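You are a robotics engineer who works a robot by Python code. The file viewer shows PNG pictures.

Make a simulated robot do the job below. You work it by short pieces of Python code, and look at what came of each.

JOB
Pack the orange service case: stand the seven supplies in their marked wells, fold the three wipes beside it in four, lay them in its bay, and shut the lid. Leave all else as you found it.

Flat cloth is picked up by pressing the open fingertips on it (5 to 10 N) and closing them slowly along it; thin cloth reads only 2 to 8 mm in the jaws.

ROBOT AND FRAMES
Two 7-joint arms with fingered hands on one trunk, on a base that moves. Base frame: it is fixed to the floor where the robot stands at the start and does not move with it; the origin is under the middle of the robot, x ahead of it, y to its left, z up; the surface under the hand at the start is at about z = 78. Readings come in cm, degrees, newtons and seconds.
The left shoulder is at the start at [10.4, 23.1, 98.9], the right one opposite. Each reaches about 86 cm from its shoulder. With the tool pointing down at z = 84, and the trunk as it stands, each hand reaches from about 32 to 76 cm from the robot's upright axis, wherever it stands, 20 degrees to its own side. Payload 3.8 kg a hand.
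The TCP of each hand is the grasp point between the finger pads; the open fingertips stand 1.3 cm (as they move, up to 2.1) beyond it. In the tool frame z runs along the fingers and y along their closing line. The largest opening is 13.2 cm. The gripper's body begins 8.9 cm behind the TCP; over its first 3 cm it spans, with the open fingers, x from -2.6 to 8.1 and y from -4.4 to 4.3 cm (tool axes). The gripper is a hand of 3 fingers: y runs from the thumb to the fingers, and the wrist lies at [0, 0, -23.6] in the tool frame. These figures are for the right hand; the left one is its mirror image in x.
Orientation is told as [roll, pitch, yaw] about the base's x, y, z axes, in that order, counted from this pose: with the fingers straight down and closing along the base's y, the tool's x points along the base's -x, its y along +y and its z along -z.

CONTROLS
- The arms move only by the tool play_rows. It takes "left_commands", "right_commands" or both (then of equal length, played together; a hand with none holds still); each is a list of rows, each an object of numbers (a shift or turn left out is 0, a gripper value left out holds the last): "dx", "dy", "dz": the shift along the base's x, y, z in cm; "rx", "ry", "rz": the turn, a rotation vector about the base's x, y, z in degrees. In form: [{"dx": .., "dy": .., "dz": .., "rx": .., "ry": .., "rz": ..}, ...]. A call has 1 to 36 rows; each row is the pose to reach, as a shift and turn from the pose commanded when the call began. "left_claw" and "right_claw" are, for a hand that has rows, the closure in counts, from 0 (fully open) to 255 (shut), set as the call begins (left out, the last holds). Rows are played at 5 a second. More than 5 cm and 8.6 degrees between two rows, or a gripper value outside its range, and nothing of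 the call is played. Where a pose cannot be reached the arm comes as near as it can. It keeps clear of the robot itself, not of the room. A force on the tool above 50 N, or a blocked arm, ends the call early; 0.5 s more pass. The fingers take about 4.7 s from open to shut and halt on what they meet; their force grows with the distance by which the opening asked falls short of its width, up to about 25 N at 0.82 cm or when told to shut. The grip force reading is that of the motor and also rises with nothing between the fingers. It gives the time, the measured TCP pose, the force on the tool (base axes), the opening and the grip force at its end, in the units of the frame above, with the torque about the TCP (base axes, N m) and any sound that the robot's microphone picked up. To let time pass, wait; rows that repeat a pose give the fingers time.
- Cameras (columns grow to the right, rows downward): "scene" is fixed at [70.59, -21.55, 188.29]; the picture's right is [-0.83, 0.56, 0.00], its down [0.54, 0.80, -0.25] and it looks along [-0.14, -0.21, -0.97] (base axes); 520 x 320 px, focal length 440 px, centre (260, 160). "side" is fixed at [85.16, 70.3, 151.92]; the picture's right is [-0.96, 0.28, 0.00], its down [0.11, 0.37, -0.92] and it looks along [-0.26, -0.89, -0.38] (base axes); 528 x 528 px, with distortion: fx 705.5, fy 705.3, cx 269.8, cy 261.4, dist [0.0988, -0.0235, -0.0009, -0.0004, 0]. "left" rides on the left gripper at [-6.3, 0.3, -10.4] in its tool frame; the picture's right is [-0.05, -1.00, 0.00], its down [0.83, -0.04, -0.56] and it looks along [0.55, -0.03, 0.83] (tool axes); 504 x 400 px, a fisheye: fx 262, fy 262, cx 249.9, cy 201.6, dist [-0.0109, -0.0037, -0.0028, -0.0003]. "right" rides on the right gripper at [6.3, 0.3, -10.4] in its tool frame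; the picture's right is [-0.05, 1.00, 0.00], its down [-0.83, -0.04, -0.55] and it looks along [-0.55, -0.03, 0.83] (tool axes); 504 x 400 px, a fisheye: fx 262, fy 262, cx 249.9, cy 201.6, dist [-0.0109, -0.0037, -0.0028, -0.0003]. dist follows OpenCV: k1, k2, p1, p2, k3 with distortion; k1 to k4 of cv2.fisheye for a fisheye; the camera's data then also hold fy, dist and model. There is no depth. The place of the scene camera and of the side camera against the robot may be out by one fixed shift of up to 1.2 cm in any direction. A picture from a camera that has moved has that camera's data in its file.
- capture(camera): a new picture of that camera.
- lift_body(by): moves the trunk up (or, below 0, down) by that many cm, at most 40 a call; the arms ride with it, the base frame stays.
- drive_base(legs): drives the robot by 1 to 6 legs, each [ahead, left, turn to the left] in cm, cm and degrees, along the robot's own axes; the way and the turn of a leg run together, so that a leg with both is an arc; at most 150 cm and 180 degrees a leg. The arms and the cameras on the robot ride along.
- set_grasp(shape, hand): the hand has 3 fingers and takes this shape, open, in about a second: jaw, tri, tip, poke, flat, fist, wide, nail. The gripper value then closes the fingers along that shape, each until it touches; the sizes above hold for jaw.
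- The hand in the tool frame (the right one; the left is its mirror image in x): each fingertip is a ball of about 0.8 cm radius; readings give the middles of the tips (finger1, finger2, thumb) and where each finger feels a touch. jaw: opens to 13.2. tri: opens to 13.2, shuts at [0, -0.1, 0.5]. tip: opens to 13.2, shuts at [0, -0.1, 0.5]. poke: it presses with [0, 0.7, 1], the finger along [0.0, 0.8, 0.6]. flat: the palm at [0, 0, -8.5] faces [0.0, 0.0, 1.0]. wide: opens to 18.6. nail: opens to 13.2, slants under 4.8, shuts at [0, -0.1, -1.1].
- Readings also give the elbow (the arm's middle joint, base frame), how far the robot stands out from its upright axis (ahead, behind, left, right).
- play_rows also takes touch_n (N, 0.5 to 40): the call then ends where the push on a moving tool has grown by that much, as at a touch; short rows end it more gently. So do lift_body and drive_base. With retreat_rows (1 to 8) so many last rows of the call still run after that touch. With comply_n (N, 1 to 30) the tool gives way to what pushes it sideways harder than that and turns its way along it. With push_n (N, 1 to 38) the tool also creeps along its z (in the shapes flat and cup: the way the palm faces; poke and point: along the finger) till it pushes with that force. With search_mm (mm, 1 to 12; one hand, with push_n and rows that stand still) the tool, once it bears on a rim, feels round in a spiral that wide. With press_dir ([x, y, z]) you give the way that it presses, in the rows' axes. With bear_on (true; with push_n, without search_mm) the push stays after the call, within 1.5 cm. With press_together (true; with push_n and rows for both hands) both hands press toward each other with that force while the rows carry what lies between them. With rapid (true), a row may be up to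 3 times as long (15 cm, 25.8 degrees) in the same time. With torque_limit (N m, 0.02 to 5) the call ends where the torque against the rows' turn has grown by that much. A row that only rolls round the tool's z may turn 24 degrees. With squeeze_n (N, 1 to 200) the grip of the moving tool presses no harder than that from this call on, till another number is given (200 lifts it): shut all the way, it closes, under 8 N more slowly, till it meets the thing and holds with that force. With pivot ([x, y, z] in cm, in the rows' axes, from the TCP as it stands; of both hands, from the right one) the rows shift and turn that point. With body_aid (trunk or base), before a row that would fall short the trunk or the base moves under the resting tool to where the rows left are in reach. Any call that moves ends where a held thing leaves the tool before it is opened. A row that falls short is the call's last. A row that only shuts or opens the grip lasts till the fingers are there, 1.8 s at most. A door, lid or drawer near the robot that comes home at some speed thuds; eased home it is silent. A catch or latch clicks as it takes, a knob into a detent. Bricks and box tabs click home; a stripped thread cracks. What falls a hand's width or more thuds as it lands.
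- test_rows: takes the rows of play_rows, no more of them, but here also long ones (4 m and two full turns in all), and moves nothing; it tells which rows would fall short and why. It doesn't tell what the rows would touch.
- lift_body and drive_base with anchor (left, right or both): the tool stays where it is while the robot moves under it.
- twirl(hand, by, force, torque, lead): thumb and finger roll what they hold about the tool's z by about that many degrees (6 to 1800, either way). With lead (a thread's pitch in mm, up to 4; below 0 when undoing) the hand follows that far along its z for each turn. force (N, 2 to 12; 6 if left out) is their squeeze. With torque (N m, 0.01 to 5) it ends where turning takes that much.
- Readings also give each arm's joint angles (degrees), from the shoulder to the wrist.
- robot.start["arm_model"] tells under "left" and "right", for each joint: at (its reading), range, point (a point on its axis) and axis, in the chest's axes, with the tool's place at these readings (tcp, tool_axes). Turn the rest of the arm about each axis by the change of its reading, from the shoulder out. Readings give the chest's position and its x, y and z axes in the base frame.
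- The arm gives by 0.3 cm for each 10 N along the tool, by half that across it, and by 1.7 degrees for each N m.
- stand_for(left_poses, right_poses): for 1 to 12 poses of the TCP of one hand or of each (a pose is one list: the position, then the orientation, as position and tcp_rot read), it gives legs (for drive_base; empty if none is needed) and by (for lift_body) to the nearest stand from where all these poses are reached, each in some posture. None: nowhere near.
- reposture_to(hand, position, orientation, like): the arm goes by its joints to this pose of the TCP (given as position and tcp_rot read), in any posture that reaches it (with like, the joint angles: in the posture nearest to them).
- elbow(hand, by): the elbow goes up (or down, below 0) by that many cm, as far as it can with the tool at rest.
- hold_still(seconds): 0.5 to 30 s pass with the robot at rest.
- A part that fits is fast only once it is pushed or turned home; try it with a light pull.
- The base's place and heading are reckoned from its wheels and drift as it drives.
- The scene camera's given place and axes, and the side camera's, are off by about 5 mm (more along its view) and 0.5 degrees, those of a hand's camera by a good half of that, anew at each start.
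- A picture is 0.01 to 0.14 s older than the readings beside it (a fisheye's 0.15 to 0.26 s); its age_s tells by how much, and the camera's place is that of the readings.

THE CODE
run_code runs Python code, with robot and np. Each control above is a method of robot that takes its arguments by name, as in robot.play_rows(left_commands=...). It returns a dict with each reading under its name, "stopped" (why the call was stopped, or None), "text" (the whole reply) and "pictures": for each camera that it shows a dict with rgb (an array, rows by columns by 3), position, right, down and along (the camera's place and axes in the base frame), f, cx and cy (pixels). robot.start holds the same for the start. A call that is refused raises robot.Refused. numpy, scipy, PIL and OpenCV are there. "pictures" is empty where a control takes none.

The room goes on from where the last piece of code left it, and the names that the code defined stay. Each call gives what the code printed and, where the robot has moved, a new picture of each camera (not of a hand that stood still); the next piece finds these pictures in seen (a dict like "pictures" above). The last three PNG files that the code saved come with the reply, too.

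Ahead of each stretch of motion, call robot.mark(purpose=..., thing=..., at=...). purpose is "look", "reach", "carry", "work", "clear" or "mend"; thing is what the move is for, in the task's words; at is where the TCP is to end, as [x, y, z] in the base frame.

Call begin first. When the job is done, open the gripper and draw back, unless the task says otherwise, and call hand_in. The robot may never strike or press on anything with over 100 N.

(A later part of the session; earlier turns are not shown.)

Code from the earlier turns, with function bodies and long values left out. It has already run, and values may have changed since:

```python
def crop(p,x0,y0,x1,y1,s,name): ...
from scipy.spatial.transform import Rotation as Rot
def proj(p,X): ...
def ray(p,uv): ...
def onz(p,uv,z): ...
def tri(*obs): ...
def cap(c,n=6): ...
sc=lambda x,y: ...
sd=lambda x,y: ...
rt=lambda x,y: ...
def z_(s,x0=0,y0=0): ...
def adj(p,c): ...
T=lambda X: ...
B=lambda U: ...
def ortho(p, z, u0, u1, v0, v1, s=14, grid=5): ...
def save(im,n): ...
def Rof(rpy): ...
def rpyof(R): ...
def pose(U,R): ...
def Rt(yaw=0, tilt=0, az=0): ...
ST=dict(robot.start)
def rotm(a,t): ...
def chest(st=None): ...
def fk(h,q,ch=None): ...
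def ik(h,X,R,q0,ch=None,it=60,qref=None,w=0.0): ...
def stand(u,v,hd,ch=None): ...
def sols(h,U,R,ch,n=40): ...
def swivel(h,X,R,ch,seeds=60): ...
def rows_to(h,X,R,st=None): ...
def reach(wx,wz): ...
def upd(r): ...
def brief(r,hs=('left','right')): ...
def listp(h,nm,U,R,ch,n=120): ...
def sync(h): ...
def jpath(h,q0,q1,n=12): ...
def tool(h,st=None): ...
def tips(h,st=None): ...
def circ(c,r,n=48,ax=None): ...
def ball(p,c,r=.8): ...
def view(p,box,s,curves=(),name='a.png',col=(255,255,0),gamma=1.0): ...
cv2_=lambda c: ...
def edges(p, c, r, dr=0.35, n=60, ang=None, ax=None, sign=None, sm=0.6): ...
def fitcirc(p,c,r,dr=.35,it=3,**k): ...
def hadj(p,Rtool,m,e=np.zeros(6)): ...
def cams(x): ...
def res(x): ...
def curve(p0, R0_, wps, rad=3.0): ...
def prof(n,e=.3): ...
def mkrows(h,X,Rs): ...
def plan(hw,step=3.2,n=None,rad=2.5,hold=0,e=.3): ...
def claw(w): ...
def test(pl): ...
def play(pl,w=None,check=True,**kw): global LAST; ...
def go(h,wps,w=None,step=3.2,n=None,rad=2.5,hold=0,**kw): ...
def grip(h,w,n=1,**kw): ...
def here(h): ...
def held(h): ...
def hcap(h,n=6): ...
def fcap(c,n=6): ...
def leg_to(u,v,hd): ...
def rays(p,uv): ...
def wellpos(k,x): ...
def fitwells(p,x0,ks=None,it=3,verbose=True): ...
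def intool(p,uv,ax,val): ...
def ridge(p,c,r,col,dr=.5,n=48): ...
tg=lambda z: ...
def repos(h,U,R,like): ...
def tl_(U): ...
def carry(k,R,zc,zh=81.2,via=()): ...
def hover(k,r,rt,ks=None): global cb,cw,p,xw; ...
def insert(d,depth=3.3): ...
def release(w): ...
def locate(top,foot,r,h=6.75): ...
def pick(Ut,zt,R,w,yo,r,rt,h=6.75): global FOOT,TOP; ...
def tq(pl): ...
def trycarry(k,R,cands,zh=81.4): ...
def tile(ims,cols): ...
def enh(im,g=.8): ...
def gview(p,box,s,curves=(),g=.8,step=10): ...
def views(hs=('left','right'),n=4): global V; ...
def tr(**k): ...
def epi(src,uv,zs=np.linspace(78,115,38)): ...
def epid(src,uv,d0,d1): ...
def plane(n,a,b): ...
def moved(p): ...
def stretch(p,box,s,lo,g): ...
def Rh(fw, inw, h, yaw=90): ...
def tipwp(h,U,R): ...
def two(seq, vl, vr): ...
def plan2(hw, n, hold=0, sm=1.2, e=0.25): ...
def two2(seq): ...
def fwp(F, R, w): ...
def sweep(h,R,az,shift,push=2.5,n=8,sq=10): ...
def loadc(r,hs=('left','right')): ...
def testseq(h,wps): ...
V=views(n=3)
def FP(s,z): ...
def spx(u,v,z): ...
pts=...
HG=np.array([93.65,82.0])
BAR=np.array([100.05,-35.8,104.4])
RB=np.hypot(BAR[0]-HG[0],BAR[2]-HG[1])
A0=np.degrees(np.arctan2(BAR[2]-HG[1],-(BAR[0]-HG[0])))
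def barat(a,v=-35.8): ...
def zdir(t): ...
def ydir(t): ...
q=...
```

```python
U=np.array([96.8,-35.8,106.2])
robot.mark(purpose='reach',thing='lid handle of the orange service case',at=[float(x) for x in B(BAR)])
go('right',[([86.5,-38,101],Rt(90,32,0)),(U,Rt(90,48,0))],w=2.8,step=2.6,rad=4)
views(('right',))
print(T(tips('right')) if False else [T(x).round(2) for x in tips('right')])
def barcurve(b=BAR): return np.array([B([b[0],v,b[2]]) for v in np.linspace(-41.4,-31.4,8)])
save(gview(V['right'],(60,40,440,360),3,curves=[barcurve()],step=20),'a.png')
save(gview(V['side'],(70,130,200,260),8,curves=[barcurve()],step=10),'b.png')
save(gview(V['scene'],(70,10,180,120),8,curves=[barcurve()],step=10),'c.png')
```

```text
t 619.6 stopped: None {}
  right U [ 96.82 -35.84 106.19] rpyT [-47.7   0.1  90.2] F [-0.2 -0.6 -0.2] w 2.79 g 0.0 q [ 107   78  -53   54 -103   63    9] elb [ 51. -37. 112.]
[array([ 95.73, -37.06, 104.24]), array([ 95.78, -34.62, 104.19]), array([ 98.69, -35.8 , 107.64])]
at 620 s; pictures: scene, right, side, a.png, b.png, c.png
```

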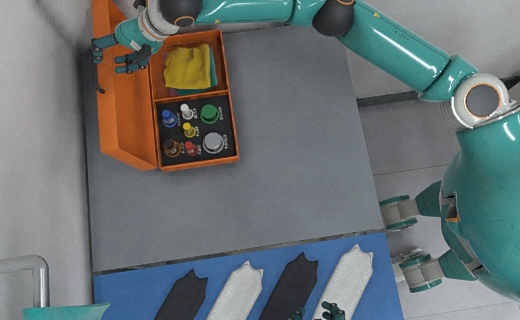

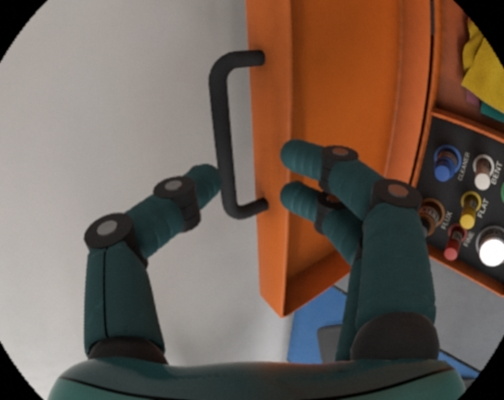

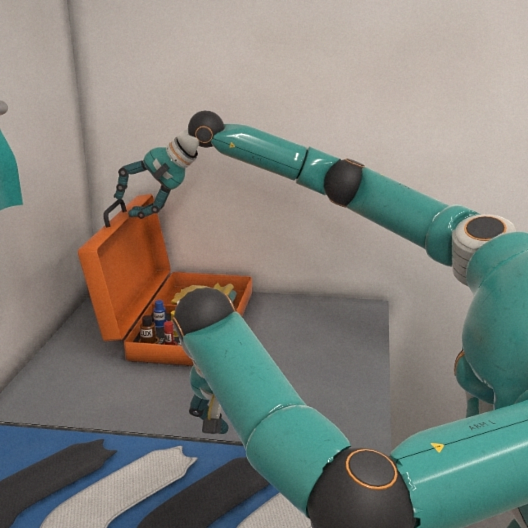

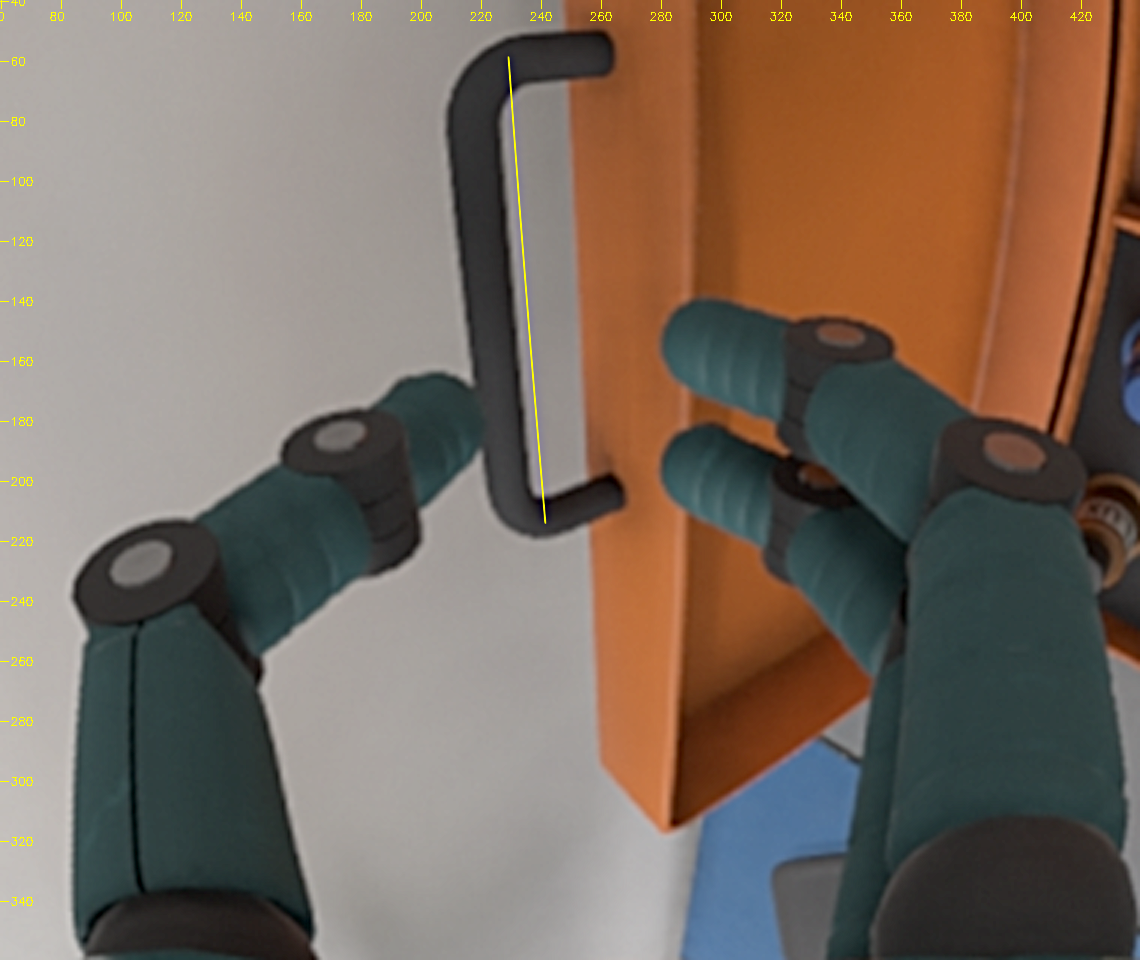

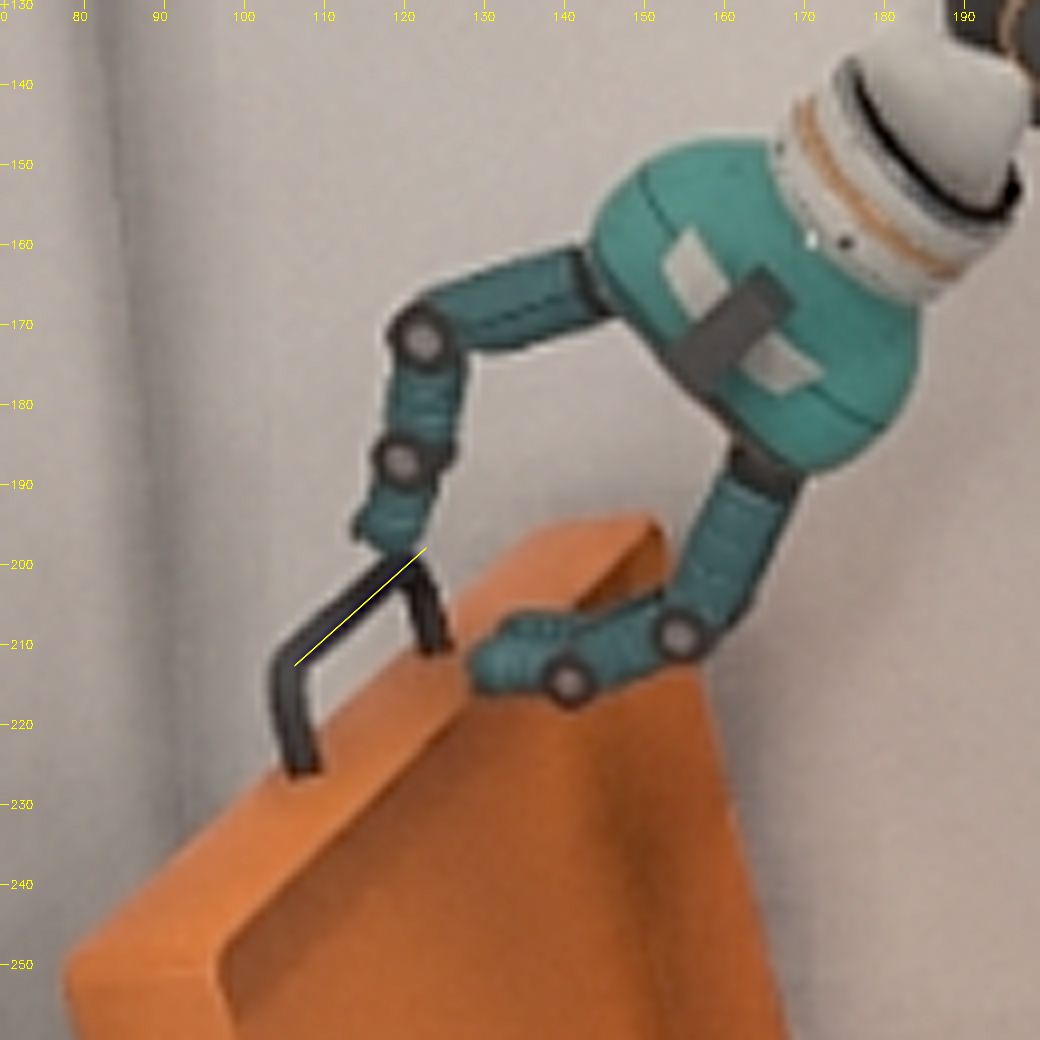

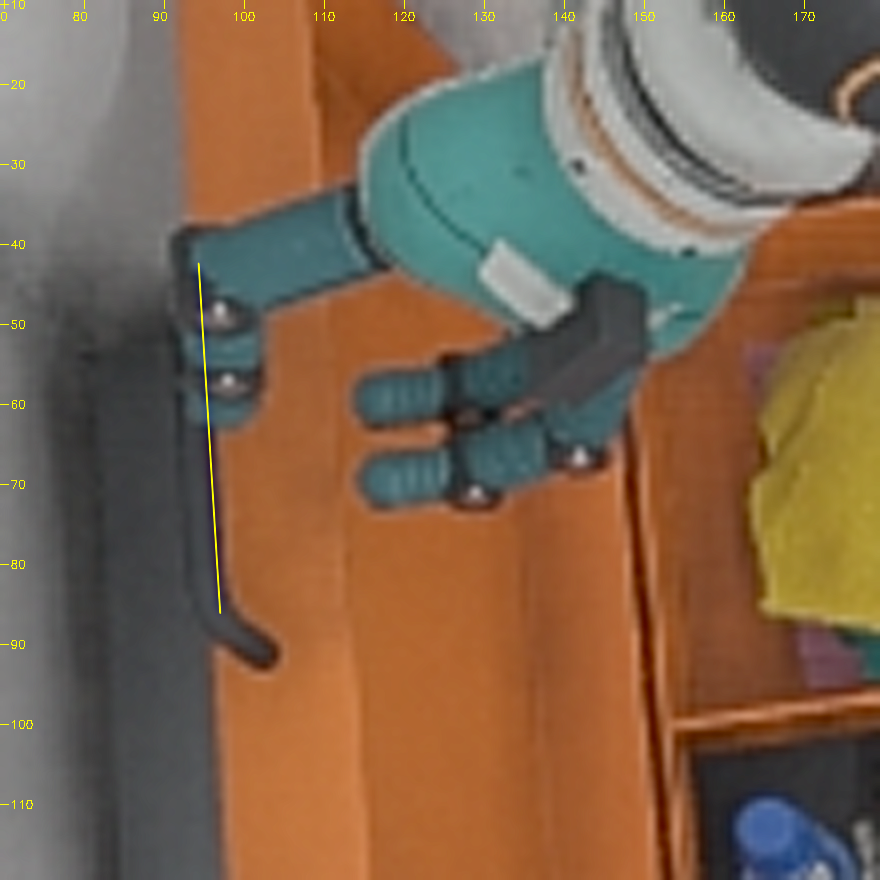

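```python
def onv(p,uv,v):
    a=T(p['position']);d=T(p['position']+ray(p,uv))-a;return a+d*(v-a[1])/d[1]
# hand features seen by scene+side (fixed-camera frame)
for k,a,b in [('f tip',(117.3,69.3),(131.5,213)),('f kn1 cap',(129,71.5),(140.5,214.5)),('f kn2 cap',(142,66.5),(154.3,209)),('th kn1 cap',(98,57.3),(119.7,187)),('th kn2 cap',(97,48.7),(122.3,171.7))]:
    X,e=tr(scene=a,side=b);print(k,X.round(2),np.round(e,2))
# hand camera: with known v
R_=V['right']
for k,uv,v in [('foot far',(259,57.5),-41.6),('foot near',(263.5,203.5),-31.5),('rim corner near',(282,316),-18.6),('outer corner near',(260,293),-18.6),('f1 tip',(294,153),-37.06),('f2 tip',(293,195),-34.62),('f1 kn1',(340,151),-38.1),('f1 kn2',(398,190),-38.2)]:
    print(k,onv(R_,uv,v).round(2))
print(T(R_['position']))
# bar line as a plane through the hand camera
for uv in [(218,85),(222,130),(226,170),(228.5,195)]:
    a=T(R_['position']);d=T(R_['position']+ray(R_,uv))-a
    print(uv,[ (a+d*(u-a[0])/d[0]).round(2) for u in (100.0,100.4,100.8)])
for uv in [(290,60),(290,130),(285,290)]:
    a=T(R_['position']);d=T(R_['position']+ray(R_,uv))-a
    print('rim',uv,[ (a+d*(z-a[2])/d[2]).round(2) for z in (101.2,101.6)])
for k,uv,s in [('foot far',(259,57.5),(123.7,210.5)),('foot near',(263.5,203.5),(107,225.5)),('rim',(282,316),(97,249.5)),('outer',(260,293),(78,250))]:
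    X,e=tr(right=uv,side=s);print(k,X.round(2),np.round(e,2))
```

```text
f tip [ 96.04 -35.1  103.31] [0.03 0.03]
f kn1 cap [ 93.7  -34.15 103.44] [0.11 0.11]
f kn2 cap [ 90.64 -34.14 104.83] [0.12 0.12]
th kn1 cap [ 98.14 -35.29 108.8 ] [0.09 0.09]
th kn2 cap [ 97.2  -35.18 112.14] [0.16 0.16]
foot far [ 95.41 -41.6  106.74]
foot near [ 99.73 -31.5  102.59]
rim corner near [ 97.58 -18.6  102.36]
outer corner near [101.3  -18.6  101.86]
f1 tip [ 95.86 -37.06 104.25]
f2 tip [ 95.93 -34.62 104.12]
f1 kn1 [ 93.24 -38.1  104.66]
f1 kn2 [ 90.33 -38.2  106.03]
[ 88.81 -42.03 113.15]
(218, 85) [array([100.  , -40.07, 105.27]), array([100.4 , -40.  , 104.99]), array([100.8 , -39.93, 104.71])]
(222, 130) [array([100.  , -37.57, 105.29]), array([100.4 , -37.41, 105.  ]), array([100.8 , -37.25, 104.72])]
(226, 170) [array([100.  , -35.11, 105.29]), array([100.4 , -34.86, 105.01]), array([100.8 , -34.61, 104.73])]
(228.5, 195) [array([100.  , -33.38, 105.31]), array([100.4 , -33.07, 105.03]), array([100.8 , -32.76, 104.75])]
rim (290, 60) [array([ 98.61, -41.14, 101.2 ]), array([ 98.29, -41.17, 101.6 ])]
rim (290, 130) [array([ 98.63, -36.81, 101.2 ]), array([ 98.3 , -36.98, 101.6 ])]
rim (285, 290) [array([ 98.41, -21.25, 101.2 ]), array([ 98.09, -21.94, 101.6 ])]
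foot far [100.2  -41.28 101.75] [0.24 0.24]
foot near [100.15 -30.96 101.91] [0.2 0.2]
rim [ 97.5  -18.14 101.91] [0.34 0.34]
outer [101.26 -18.29 101.49] [0.3 0.3]
at 620 s; pictures: none, as the robot has not moved
```

```python
BAR=np.array([100.1,-35.8,105.25])
robot.mark(purpose='reach',thing='lid handle of the orange service case',at=[float(x) for x in B(BAR)])
r=go('right',[([98.6,-35.8,105.8],None),([100.6,-35.8,105.68],None)],n=8,rad=1,touch_n=4)
print(r.get('right_touch'))
if not r['stopped']:
    r=go('right',[(BAR+.05*zdir(48),None)],n=5,hold=2,w=0,squeeze_n=10)
    print(r['text'][:1500])
views(('right',))
save(gview(V['right'],(100,40,400,300),4,step=20),'a.png')
save(gview(V['side'],(70,140,180,250),9,step=10),'b.png')
```

```text
t 621.8 stopped: None {}
  right U [100.55 -35.81 105.6 ] rpyT [-47.8   0.2  90.1] F [-0.2 -0.2  0.3] w 2.79 g 0.1 q [ 113   67  -53   32 -103   61   -3] elb [ 55. -32. 113.]
None
t 624.6 stopped: None {}
  right U [100.19 -35.79 105.32] rpyT [-48.    0.2  90.2] F [ 1.2 -1.   3.1] w 0.7 g 10.0 q [ 111   69  -53   36 -103   61    0] elb [ 54. -33. 112.]
time: 624.6
left_position: [65.07, -9.45, 91.89]
left_tcp_rot: [3.1, 22.7, 60.7]
left_ft_force: [-0.5, 0.4, 0.2]
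left_mean force: [-0.31, 0.4, 0.26]
left_wrist_torque: [-0.04, -0.09, 0.05]
left_width: 3.21
left_grip_force: 0.0
left_shape: tri
left_fingertips: [[-1.21, 2.49, 0.6], [1.23, 2.38, 0.48], [0.01, -2.52, 0.37]]
left_joint angles: [106.8, 60.5, -61.0, 98.8, -69.8, 83.6, 50.9]
left_elbow: [62.9, 26.3, 108.6]
right_position: [75.68, -74.78, 105.32]
right_tcp_rot: [-48.0, 0.2, 65.2]
right_ft_force: [0.7, -1.4, 3.1]
right_mean force: [0.65, -1.44, 3.17]
right_wrist_torque: [0.0, -0.06, 0.03]
right_width: 0.7
right_grip_force: 10.0
right_shape: tri
right_fingertips: [[1.21, 1.38, 0.49], [-1.24, 1.28, 0.53], [-0.01, -0.76, 0.36]]
right_touch: [[1.21, 0.77, 0.26], [-0.98, 0.79, 0.29], [-0.03, -0.13, 0.25]]
right_joint angles: [111.2, 68.6, -53.0, 36.3, -103.2, 60.6, -0.5]
right_elbow: [35.3, -52.61, 112.31]
right joints allow a turn about the tool's z of: [170.0, -170.0]
trunk travel left (down, up): [-36.7, 11.5]
robot x, y, heading: [15.53, -1.18, -17.6]
stands out: [81.0, 28.0, 47.0, 60.0]
chest position: [19.92, -2.39, 106.58]
chest axes: [[0.8454, -0.2667, -0.4628], [0.3008, 0.9537, -0.0001], [0.4414, -0.1392, 0.8865]]
stops so far: 1
at 625 s; pictures: scene, right, side, a.png, b.png
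```

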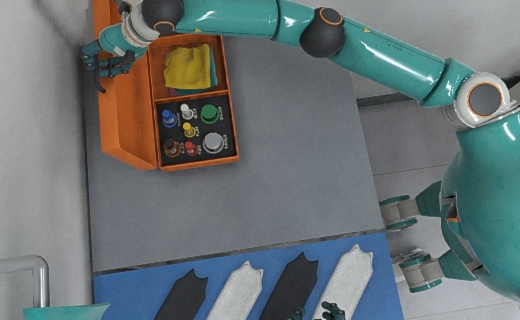

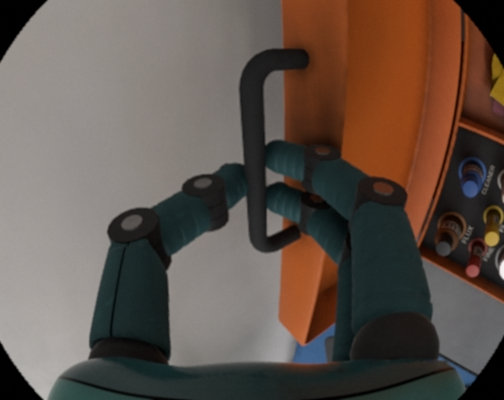

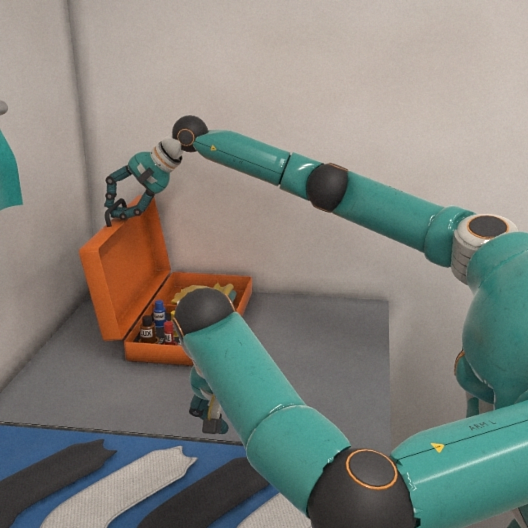

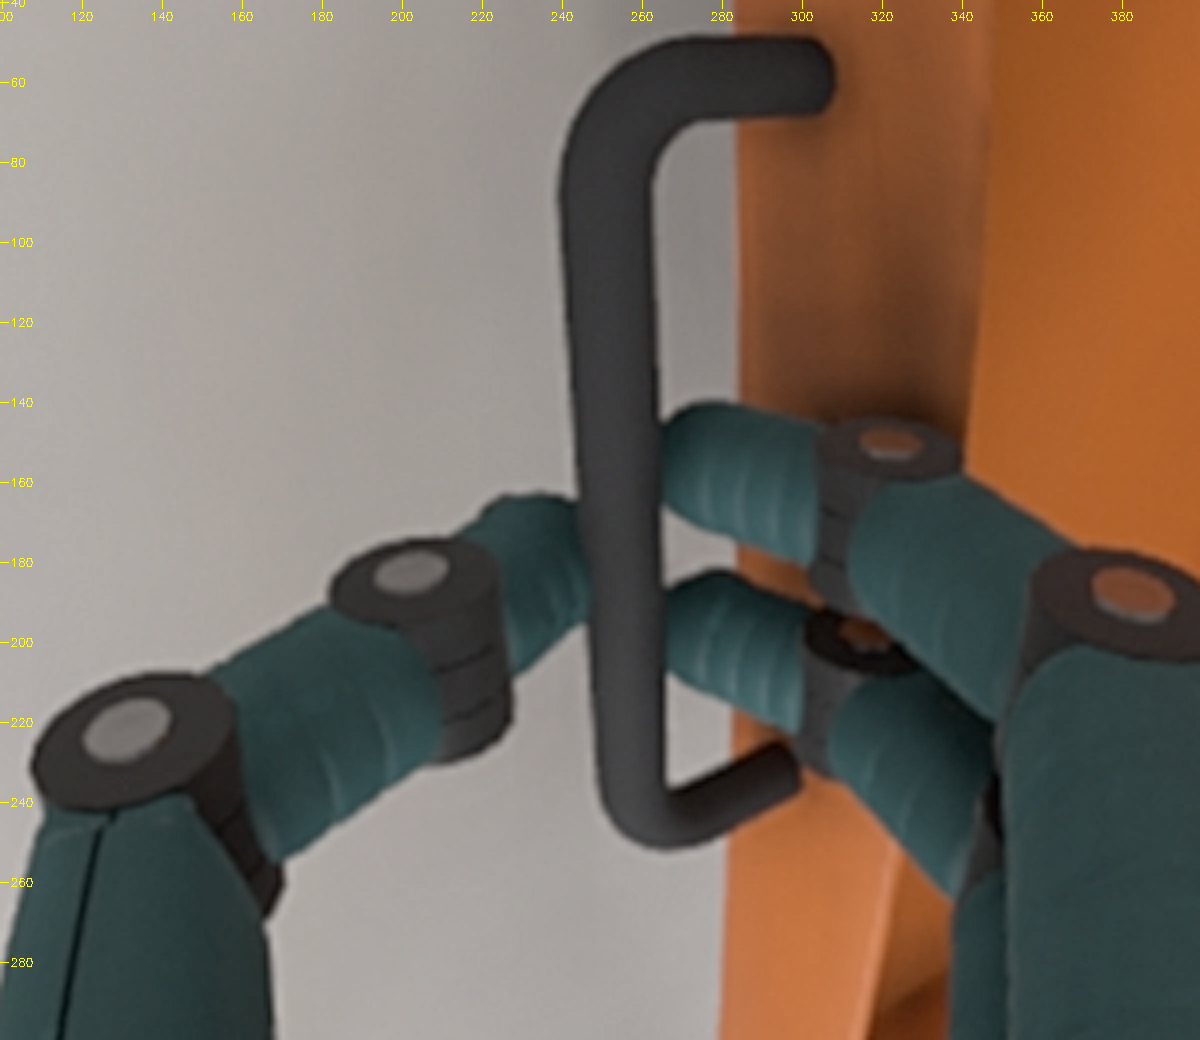

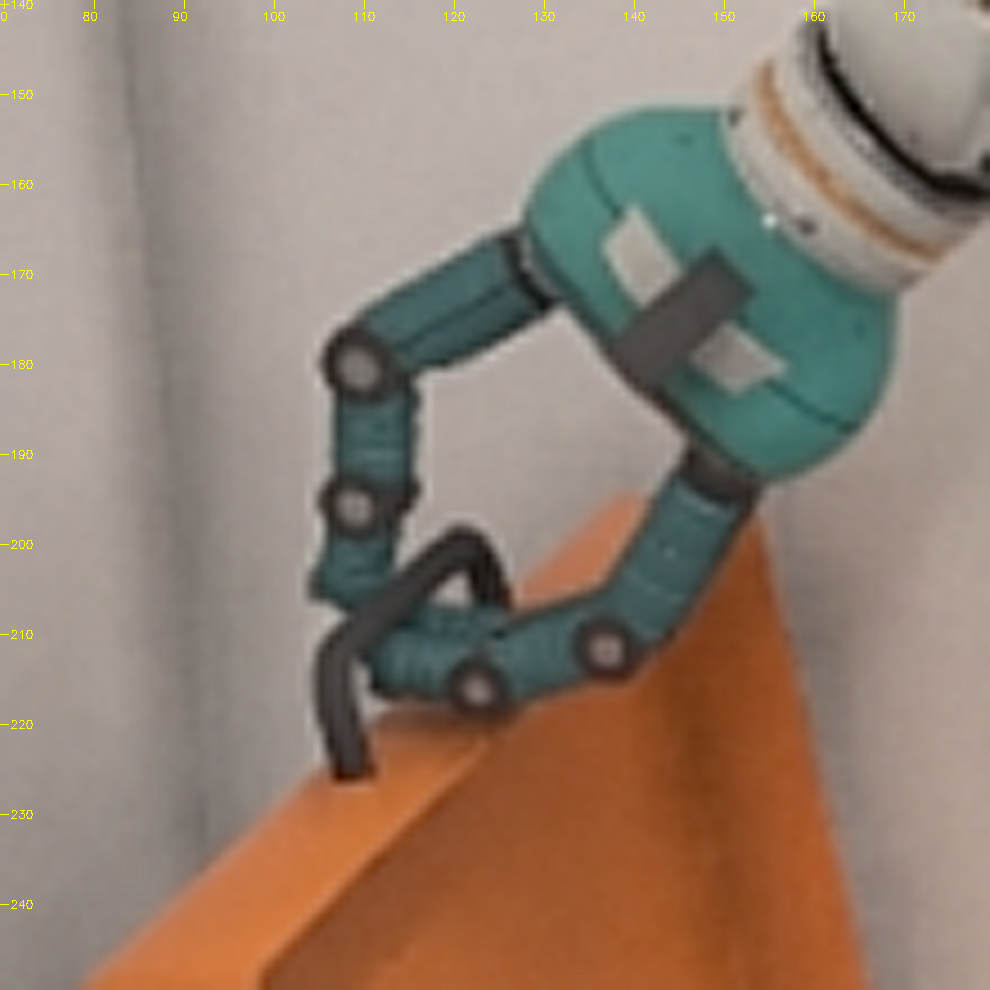

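```python
def lidtcp(a,dr=0.,off=(0.1,0.3)):
    s=(105.5-a)/100.3;h=np.array([93.85-.25*s,82.65-.25*s]);t=np.interp(a,[5,55,106],[42,48,48])
    b=np.array([h[0]-(23.23+dr)*np.cos(np.radians(a)),-35.8,h[1]+(23.23+dr)*np.sin(np.radians(a))])
    return b-off[0]*zdir(t)-off[1]*ydir(t),Rt(90,t,0)
print(lidtcp(105.5)[0],here('right'),lidtcp(5.2)[0])
def arcplan(a0,a1,n,dr0=0,dr1=0,e=.3):
    s=prof(n,e);W=[lidtcp(a0+(a1-a0)*x,dr0+(dr1-dr0)*x) for x in s]
    return {'right':(np.array([B(w[0]) for w in W]),Rot.from_matrix([w[1] for w in W]))}
robot.mark(purpose='work',thing='lid of the orange service case',at=[float(x) for x in B(lidtcp(5.2)[0])])
r=play(arcplan(105.5,58,18))
print(r.get('right_touch'),r['right_fingertips'],[k for k in r if 'sound' in k or 'heard' in k])
views(('right',))
save(gview(V['right'],(100,40,400,300),3,step=20),'a.png')
save(gview(V['side'],(70,140,280,380),4,step=20),'b.png')
save(gview(V['scene'],(100,0,280,190),5,step=10),'c.png')
```

```text
[100.18 -35.8  105.32] [100.14 -35.8  105.22] [ 70.62 -35.8   84.78]
t 628.5 stopped: None {}
  right U [ 81.72 -35.73 102.06] rpyT [-47.5  -0.2  90.1] F [ 4.   0.7 -6.7] w 0.63 g 9.6 q [ 86 110 -52 102 -96  50  34] elb [ 36. -46. 116.]
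[[1.18, 0.98, 0.27], [-1.11, 0.96, 0.24], [-0.02, 0.12, -0.06]] [[1.25, 1.5, 0.43], [-1.19, 1.54, 0.51], [-0.06, -0.48, 0.23]] []
at 629 s; pictures: scene, right, side, a.png, b.png, c.png
```

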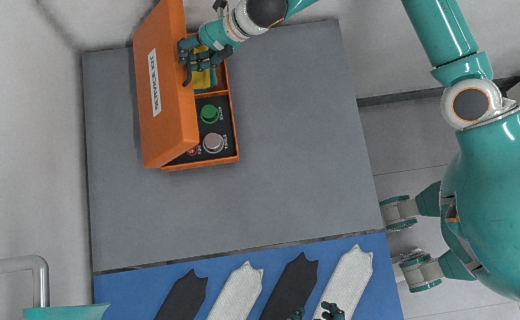

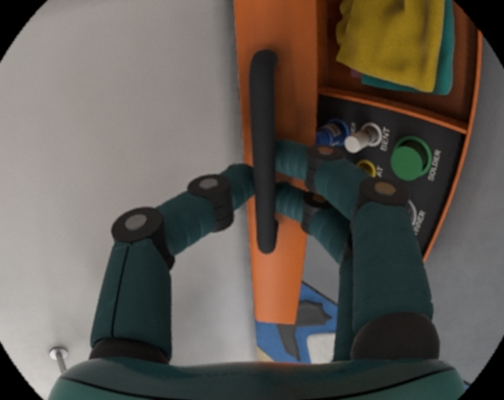

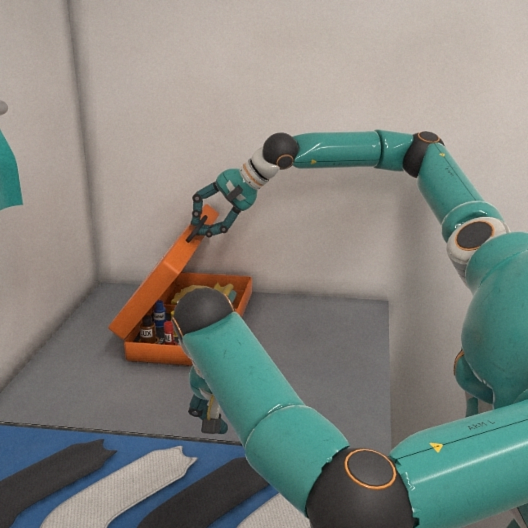

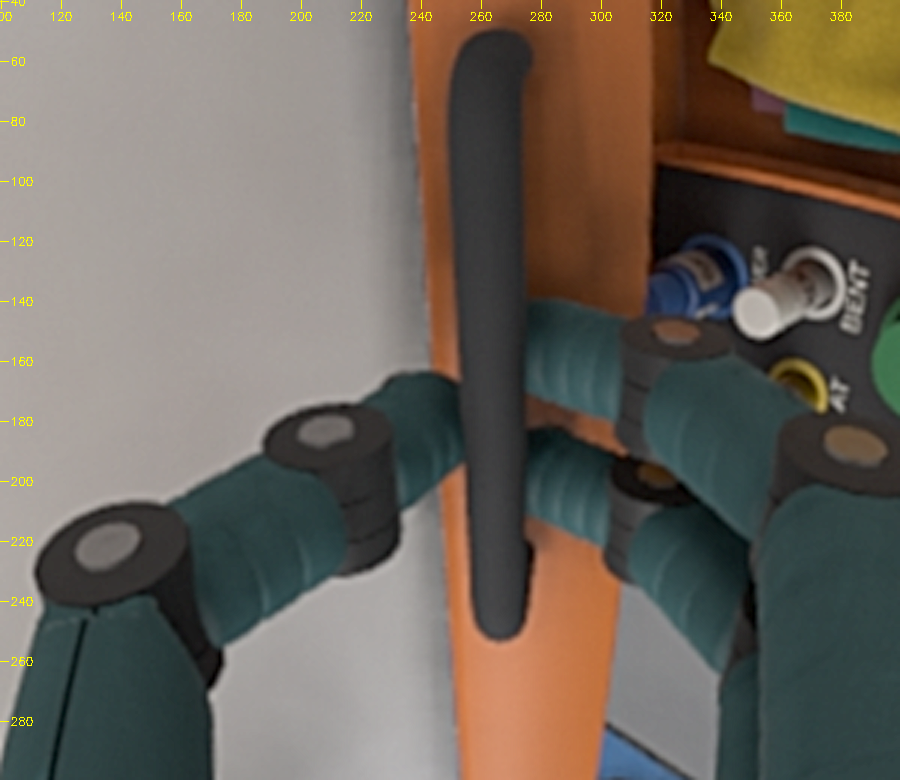

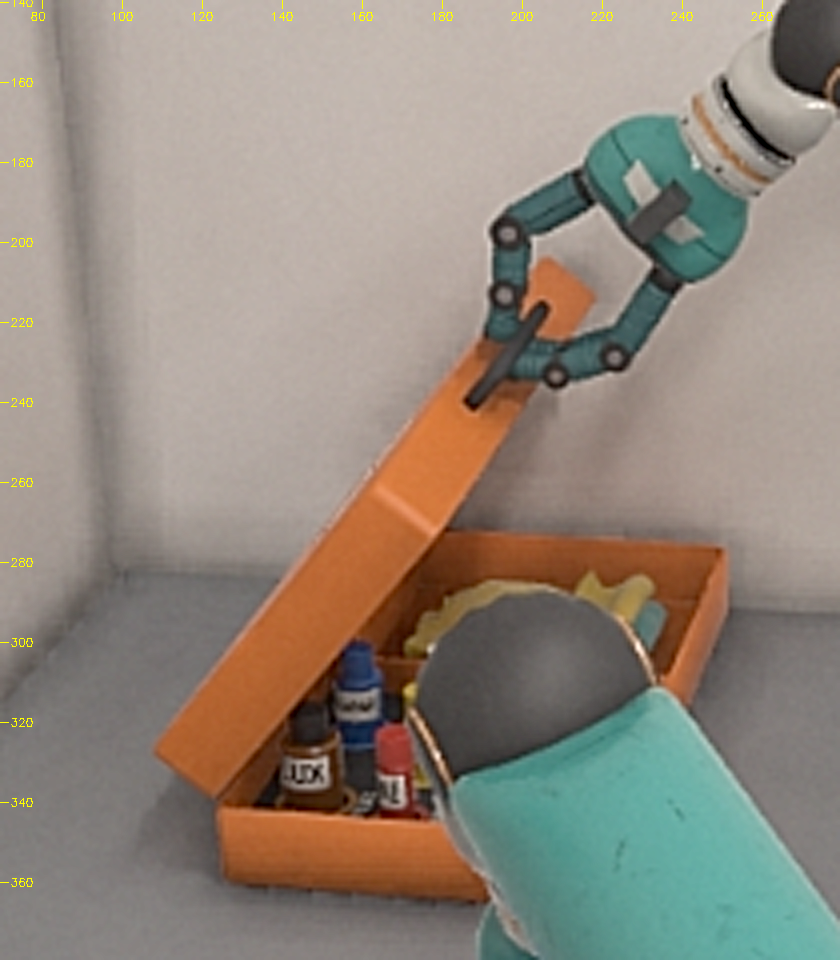

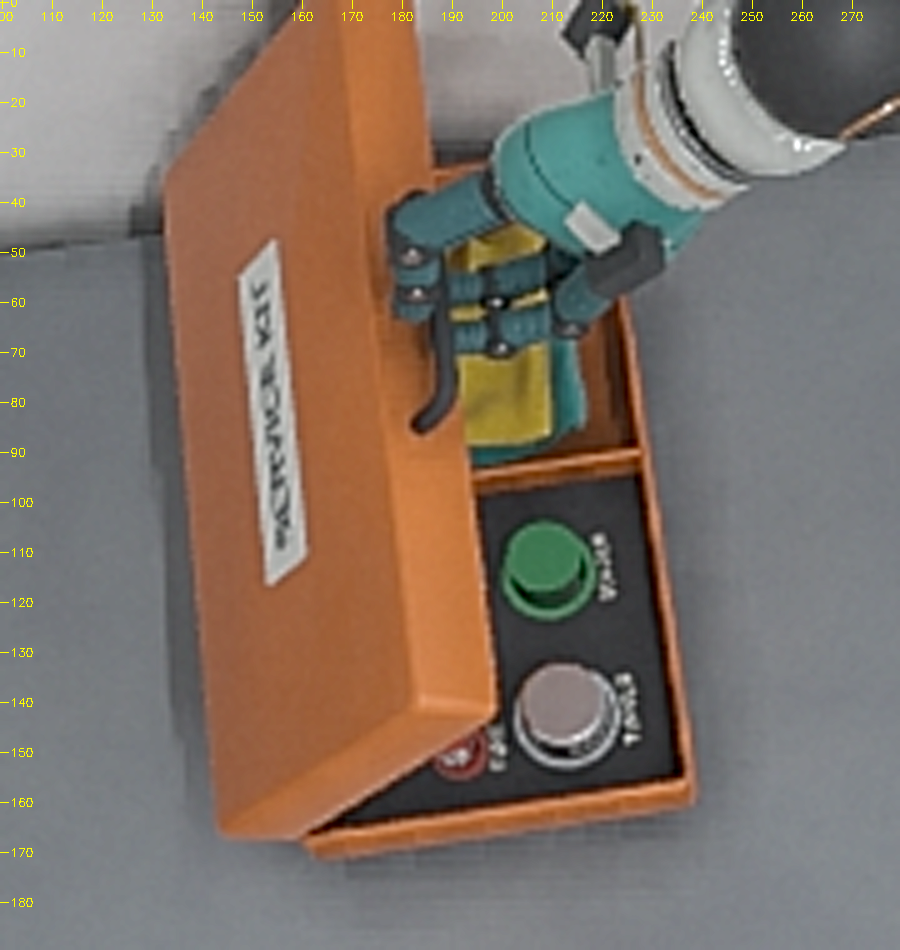

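```python
P1={}
for k,a,b in [('inner',(198.7,142),(177.5,273)),('outer',(183.5,140.5),(163.5,262.5)),('hinge outer',(143.5,166),(108.5,327.5)),('foot',(183.5,84.5),(187.3,240)),('f kn1 cap',(199.7,69.3),(208.3,233)),('f kn2 cap',(213.5,65.5),(223,228.7)),('th kn2',(182,50.7),(196,197.7))]:
    X,e=tr(scene=a,side=b);print(k,X.round(2),np.round(e,2));P1[k]=X
P0={'inner':[97.65,-19,101.32],'outer':[101.32,-18.86,101.03],'hinge outer':[97.92,-18.62,81.99],'foot':[100.04,-31.37,101.6]}
a=np.array([P0[k] for k in P0])[:,[0,2]];b=np.array([P1[k] for k in P0])[:,[0,2]]
za=a@[1,1j];zb=b@[1,1j];w=np.sum((zb-zb.mean())*np.conj(za-za.mean()));w/=abs(w);c=(zb.mean()-w*za.mean())/(1-w)
print('turn',np.degrees(np.angle(w)),'hinge',c,np.abs(c+w*(za-c)-zb))
print(T(np.array(ST['right_position'])),here('right'))
print('foot rel hinge',abs(100.04+101.6j-c),'bar',abs(100.3+104.4j-c))
for k,uv,v in [('rim corner near',(296,323),-18.6),('outer corner near',(256,322),-18.6)]:
    print(k,onv(V['right'],uv,v).round(2))
save(gview(V['right'],(200,150,504,400),3,step=20),'a.png')
```

```text
inner [ 81.75 -18.57  97.73] [0.2 0.2]
outer [ 84.56 -18.8   99.6 ] [0.09 0.09]
hinge outer [ 96.68 -18.75  84.74] [0.03 0.03]
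foot [ 83.23 -31.44  99.44] [0.07 0.07]
f kn1 cap [ 79.34 -34.06 100.26] [0.12 0.12]
f kn2 cap [ 76.2  -33.9  101.46] [0.09 0.09]
th kn2 [ 81.86 -34.95 107.51] [0.17 0.17]
turn 48.54300411788434 hinge (94.12000817971392+81.87266840011127j) [0.36 0.35 0.14 0.08]
[ 81.72 -35.73 102.06] [ 81.55 -35.8  102.52]
foot rel hinge 20.596453947323614 bar 23.35964400221349
rim corner near [ 80.86 -18.6   98.05]
outer corner near [ 83.8  -18.6  100.69]
at 629 s; pictures: a.png
```

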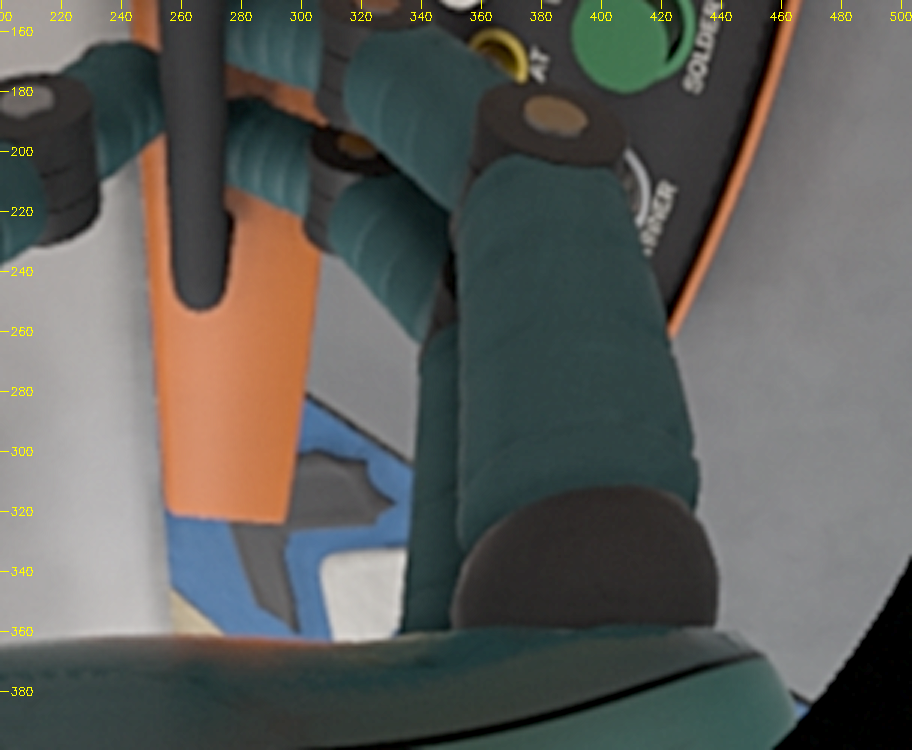

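```python
n=17;s=prof(n,.3);W=[lidtcp(58+(17-58)*x,-.52*min(1,(i+1)/3)) for i,x in enumerate(s)]
r=play({'right':(np.array([B(w[0]) for w in W]),Rot.from_matrix([w[1] for w in W]))})
print(here('right'),r.get('right_touch'),r['right_fingertips'],[k for k in r if 'sound' in k or 'heard' in k])
views(('right','left'))
save(np.hstack([enh(V['left']['rgb']),enh(V['right']['rgb'])]),'a.png')
save(gview(V['side'],(90,180,320,380),4,step=20),'b.png')
save(gview(V['scene'],(120,0,300,190),5,step=10),'c.png')
```

```text
t 632.4 stopped: None {}
  right U [ 72.22 -35.66  89.23] rpyT [-43.6  -0.1  89.9] F [ 4.8  1.  -1.9] w 0.05 g 9.7 q [  78  122  -70  123 -117   31   59] elb [ 31. -46. 119.]
[ 72.06 -35.8   89.35] [[1.22, 0.72, -0.15], [-1.11, 0.64, -0.21], [-0.05, 0.05, -0.28]] [[1.19, 0.95, 0.39], [-1.18, 0.88, 0.42], [0.0, -0.47, 0.33]] []
at 632 s; pictures: scene, right, side, a.png, b.png, c.png
```

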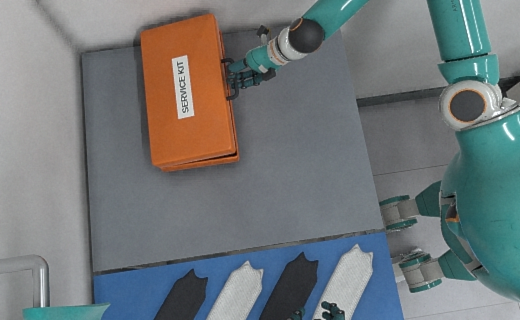

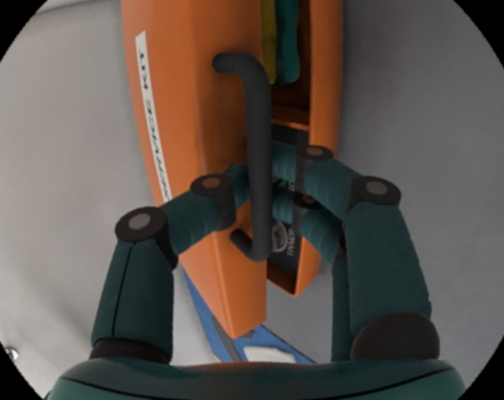

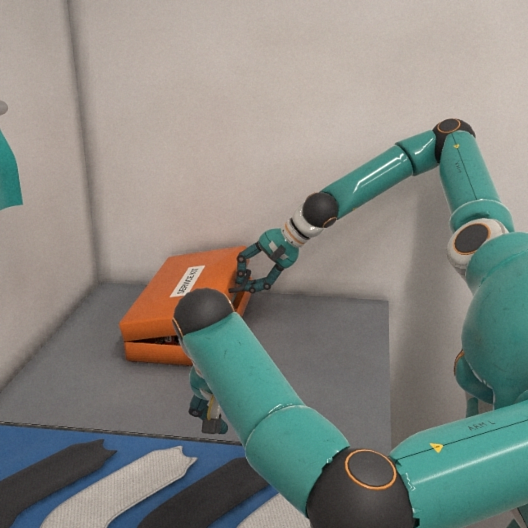

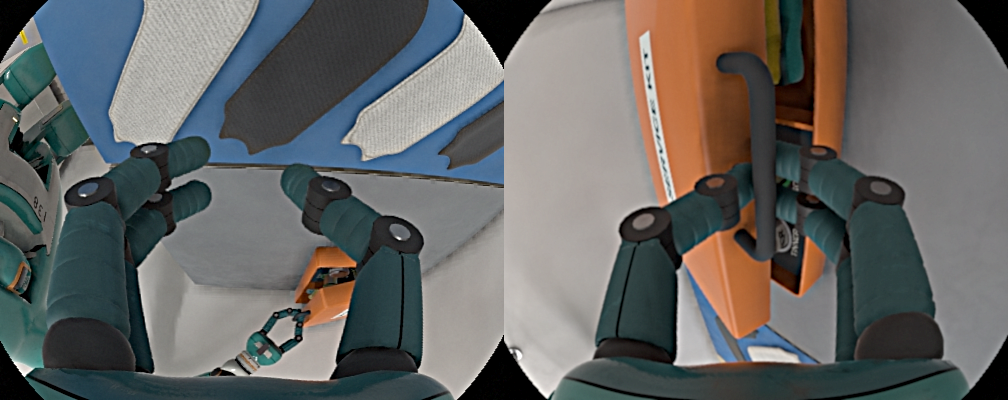

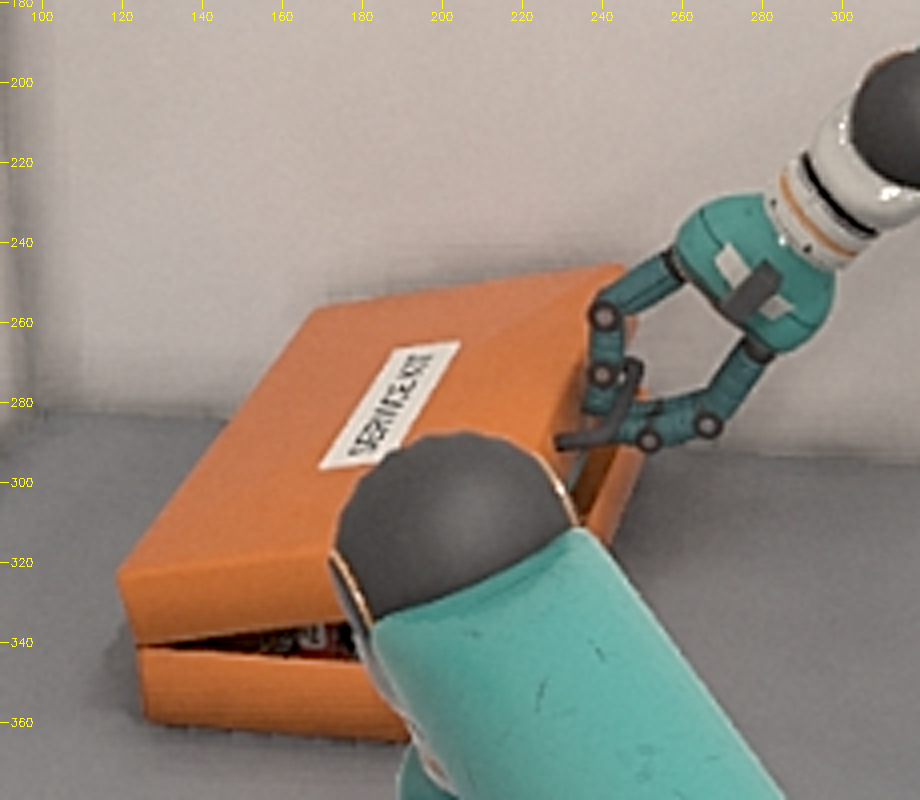

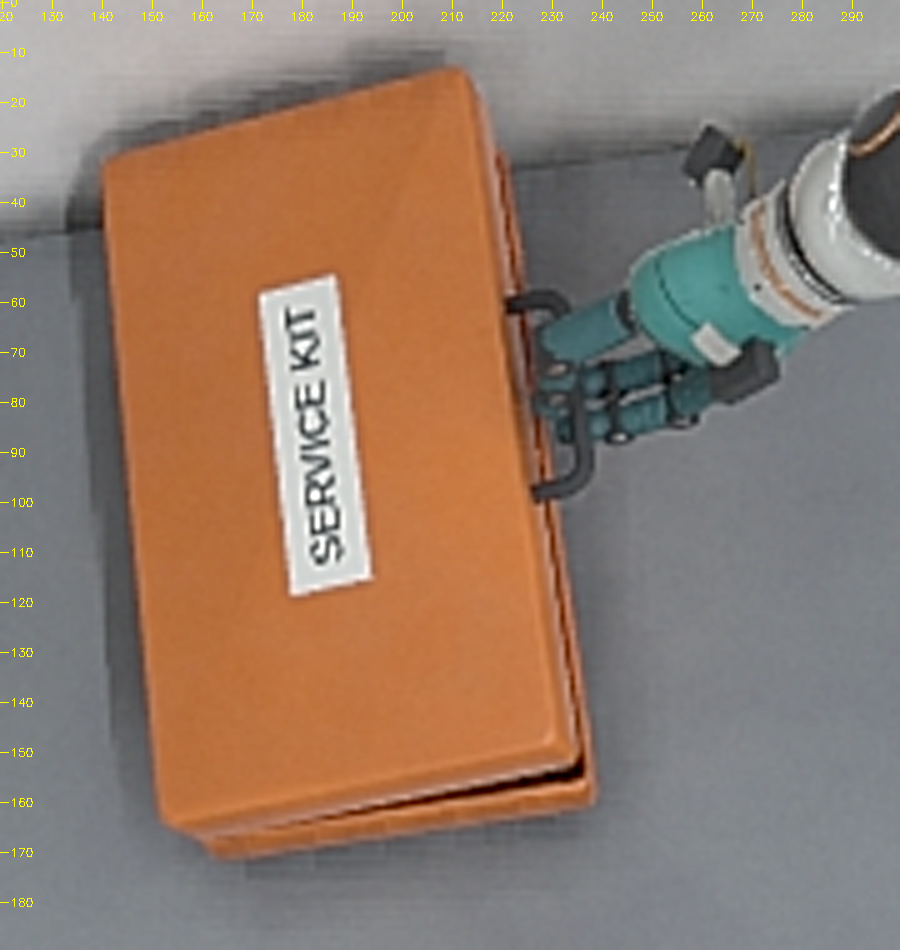

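```python
r=go('right',[([71.45,-35.8,86.6],Rt(90,43.5,0)),([71.05,-35.8,83.6],Rt(90,43.5,0))],n=16,rad=1.5,touch_n=5)
print(here('right'),r.get('right_touch'),r['right_fingertips']);print([l for l in r['text'].split('\n') if not l.startswith(('left_','right_','chest','trunk','robot','stands'))])
views(('right','left'))
save(np.hstack([gview(V['left'],(260,220,400,340),5,step=20),gview(V['right'],(160,40,360,340),2,step=20)]),'a.png')
save(gview(V['side'],(90,220,320,380),4,step=20),'b.png')
save(gview(V['scene'],(120,0,300,190),5,step=10),'c.png')
```

```text
t 635.6 stopped: stopped in row 14 (right hand): the force on the tool changed by as much as was asked; the commanded pose now lies on the row's line, as far along as the tool got {'heard': 'click'}
  right U [ 71.45 -35.71  84.61] rpyT [-43.3  -0.2  89.9] F [ 4.6  1.  -7.8] w 0.0 g 9.8 q [  76  119  -76  123 -133   28   72] elb [ 32. -47. 118.]
[ 71.45 -35.71  84.61] [[1.03, 0.74, -0.2], [-0.98, 0.62, -0.24], [0.04, 0.12, -0.17]] [[1.22, 0.69, 0.36], [-1.27, 0.7, 0.42], [0.01, -0.27, 0.25]]
['time: 635.6', "right joints allow a turn about the tool's z of: [110.0, -290.0]", 'heard: click', 'stops so far: 1', "stopped in row 14 (right hand): the force on the tool changed by as much as was asked; the commanded pose now lies on the row's line, as far along as the tool got"]
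at 636 s; pictures: scene, right, side, a.png, b.png, c.png
```

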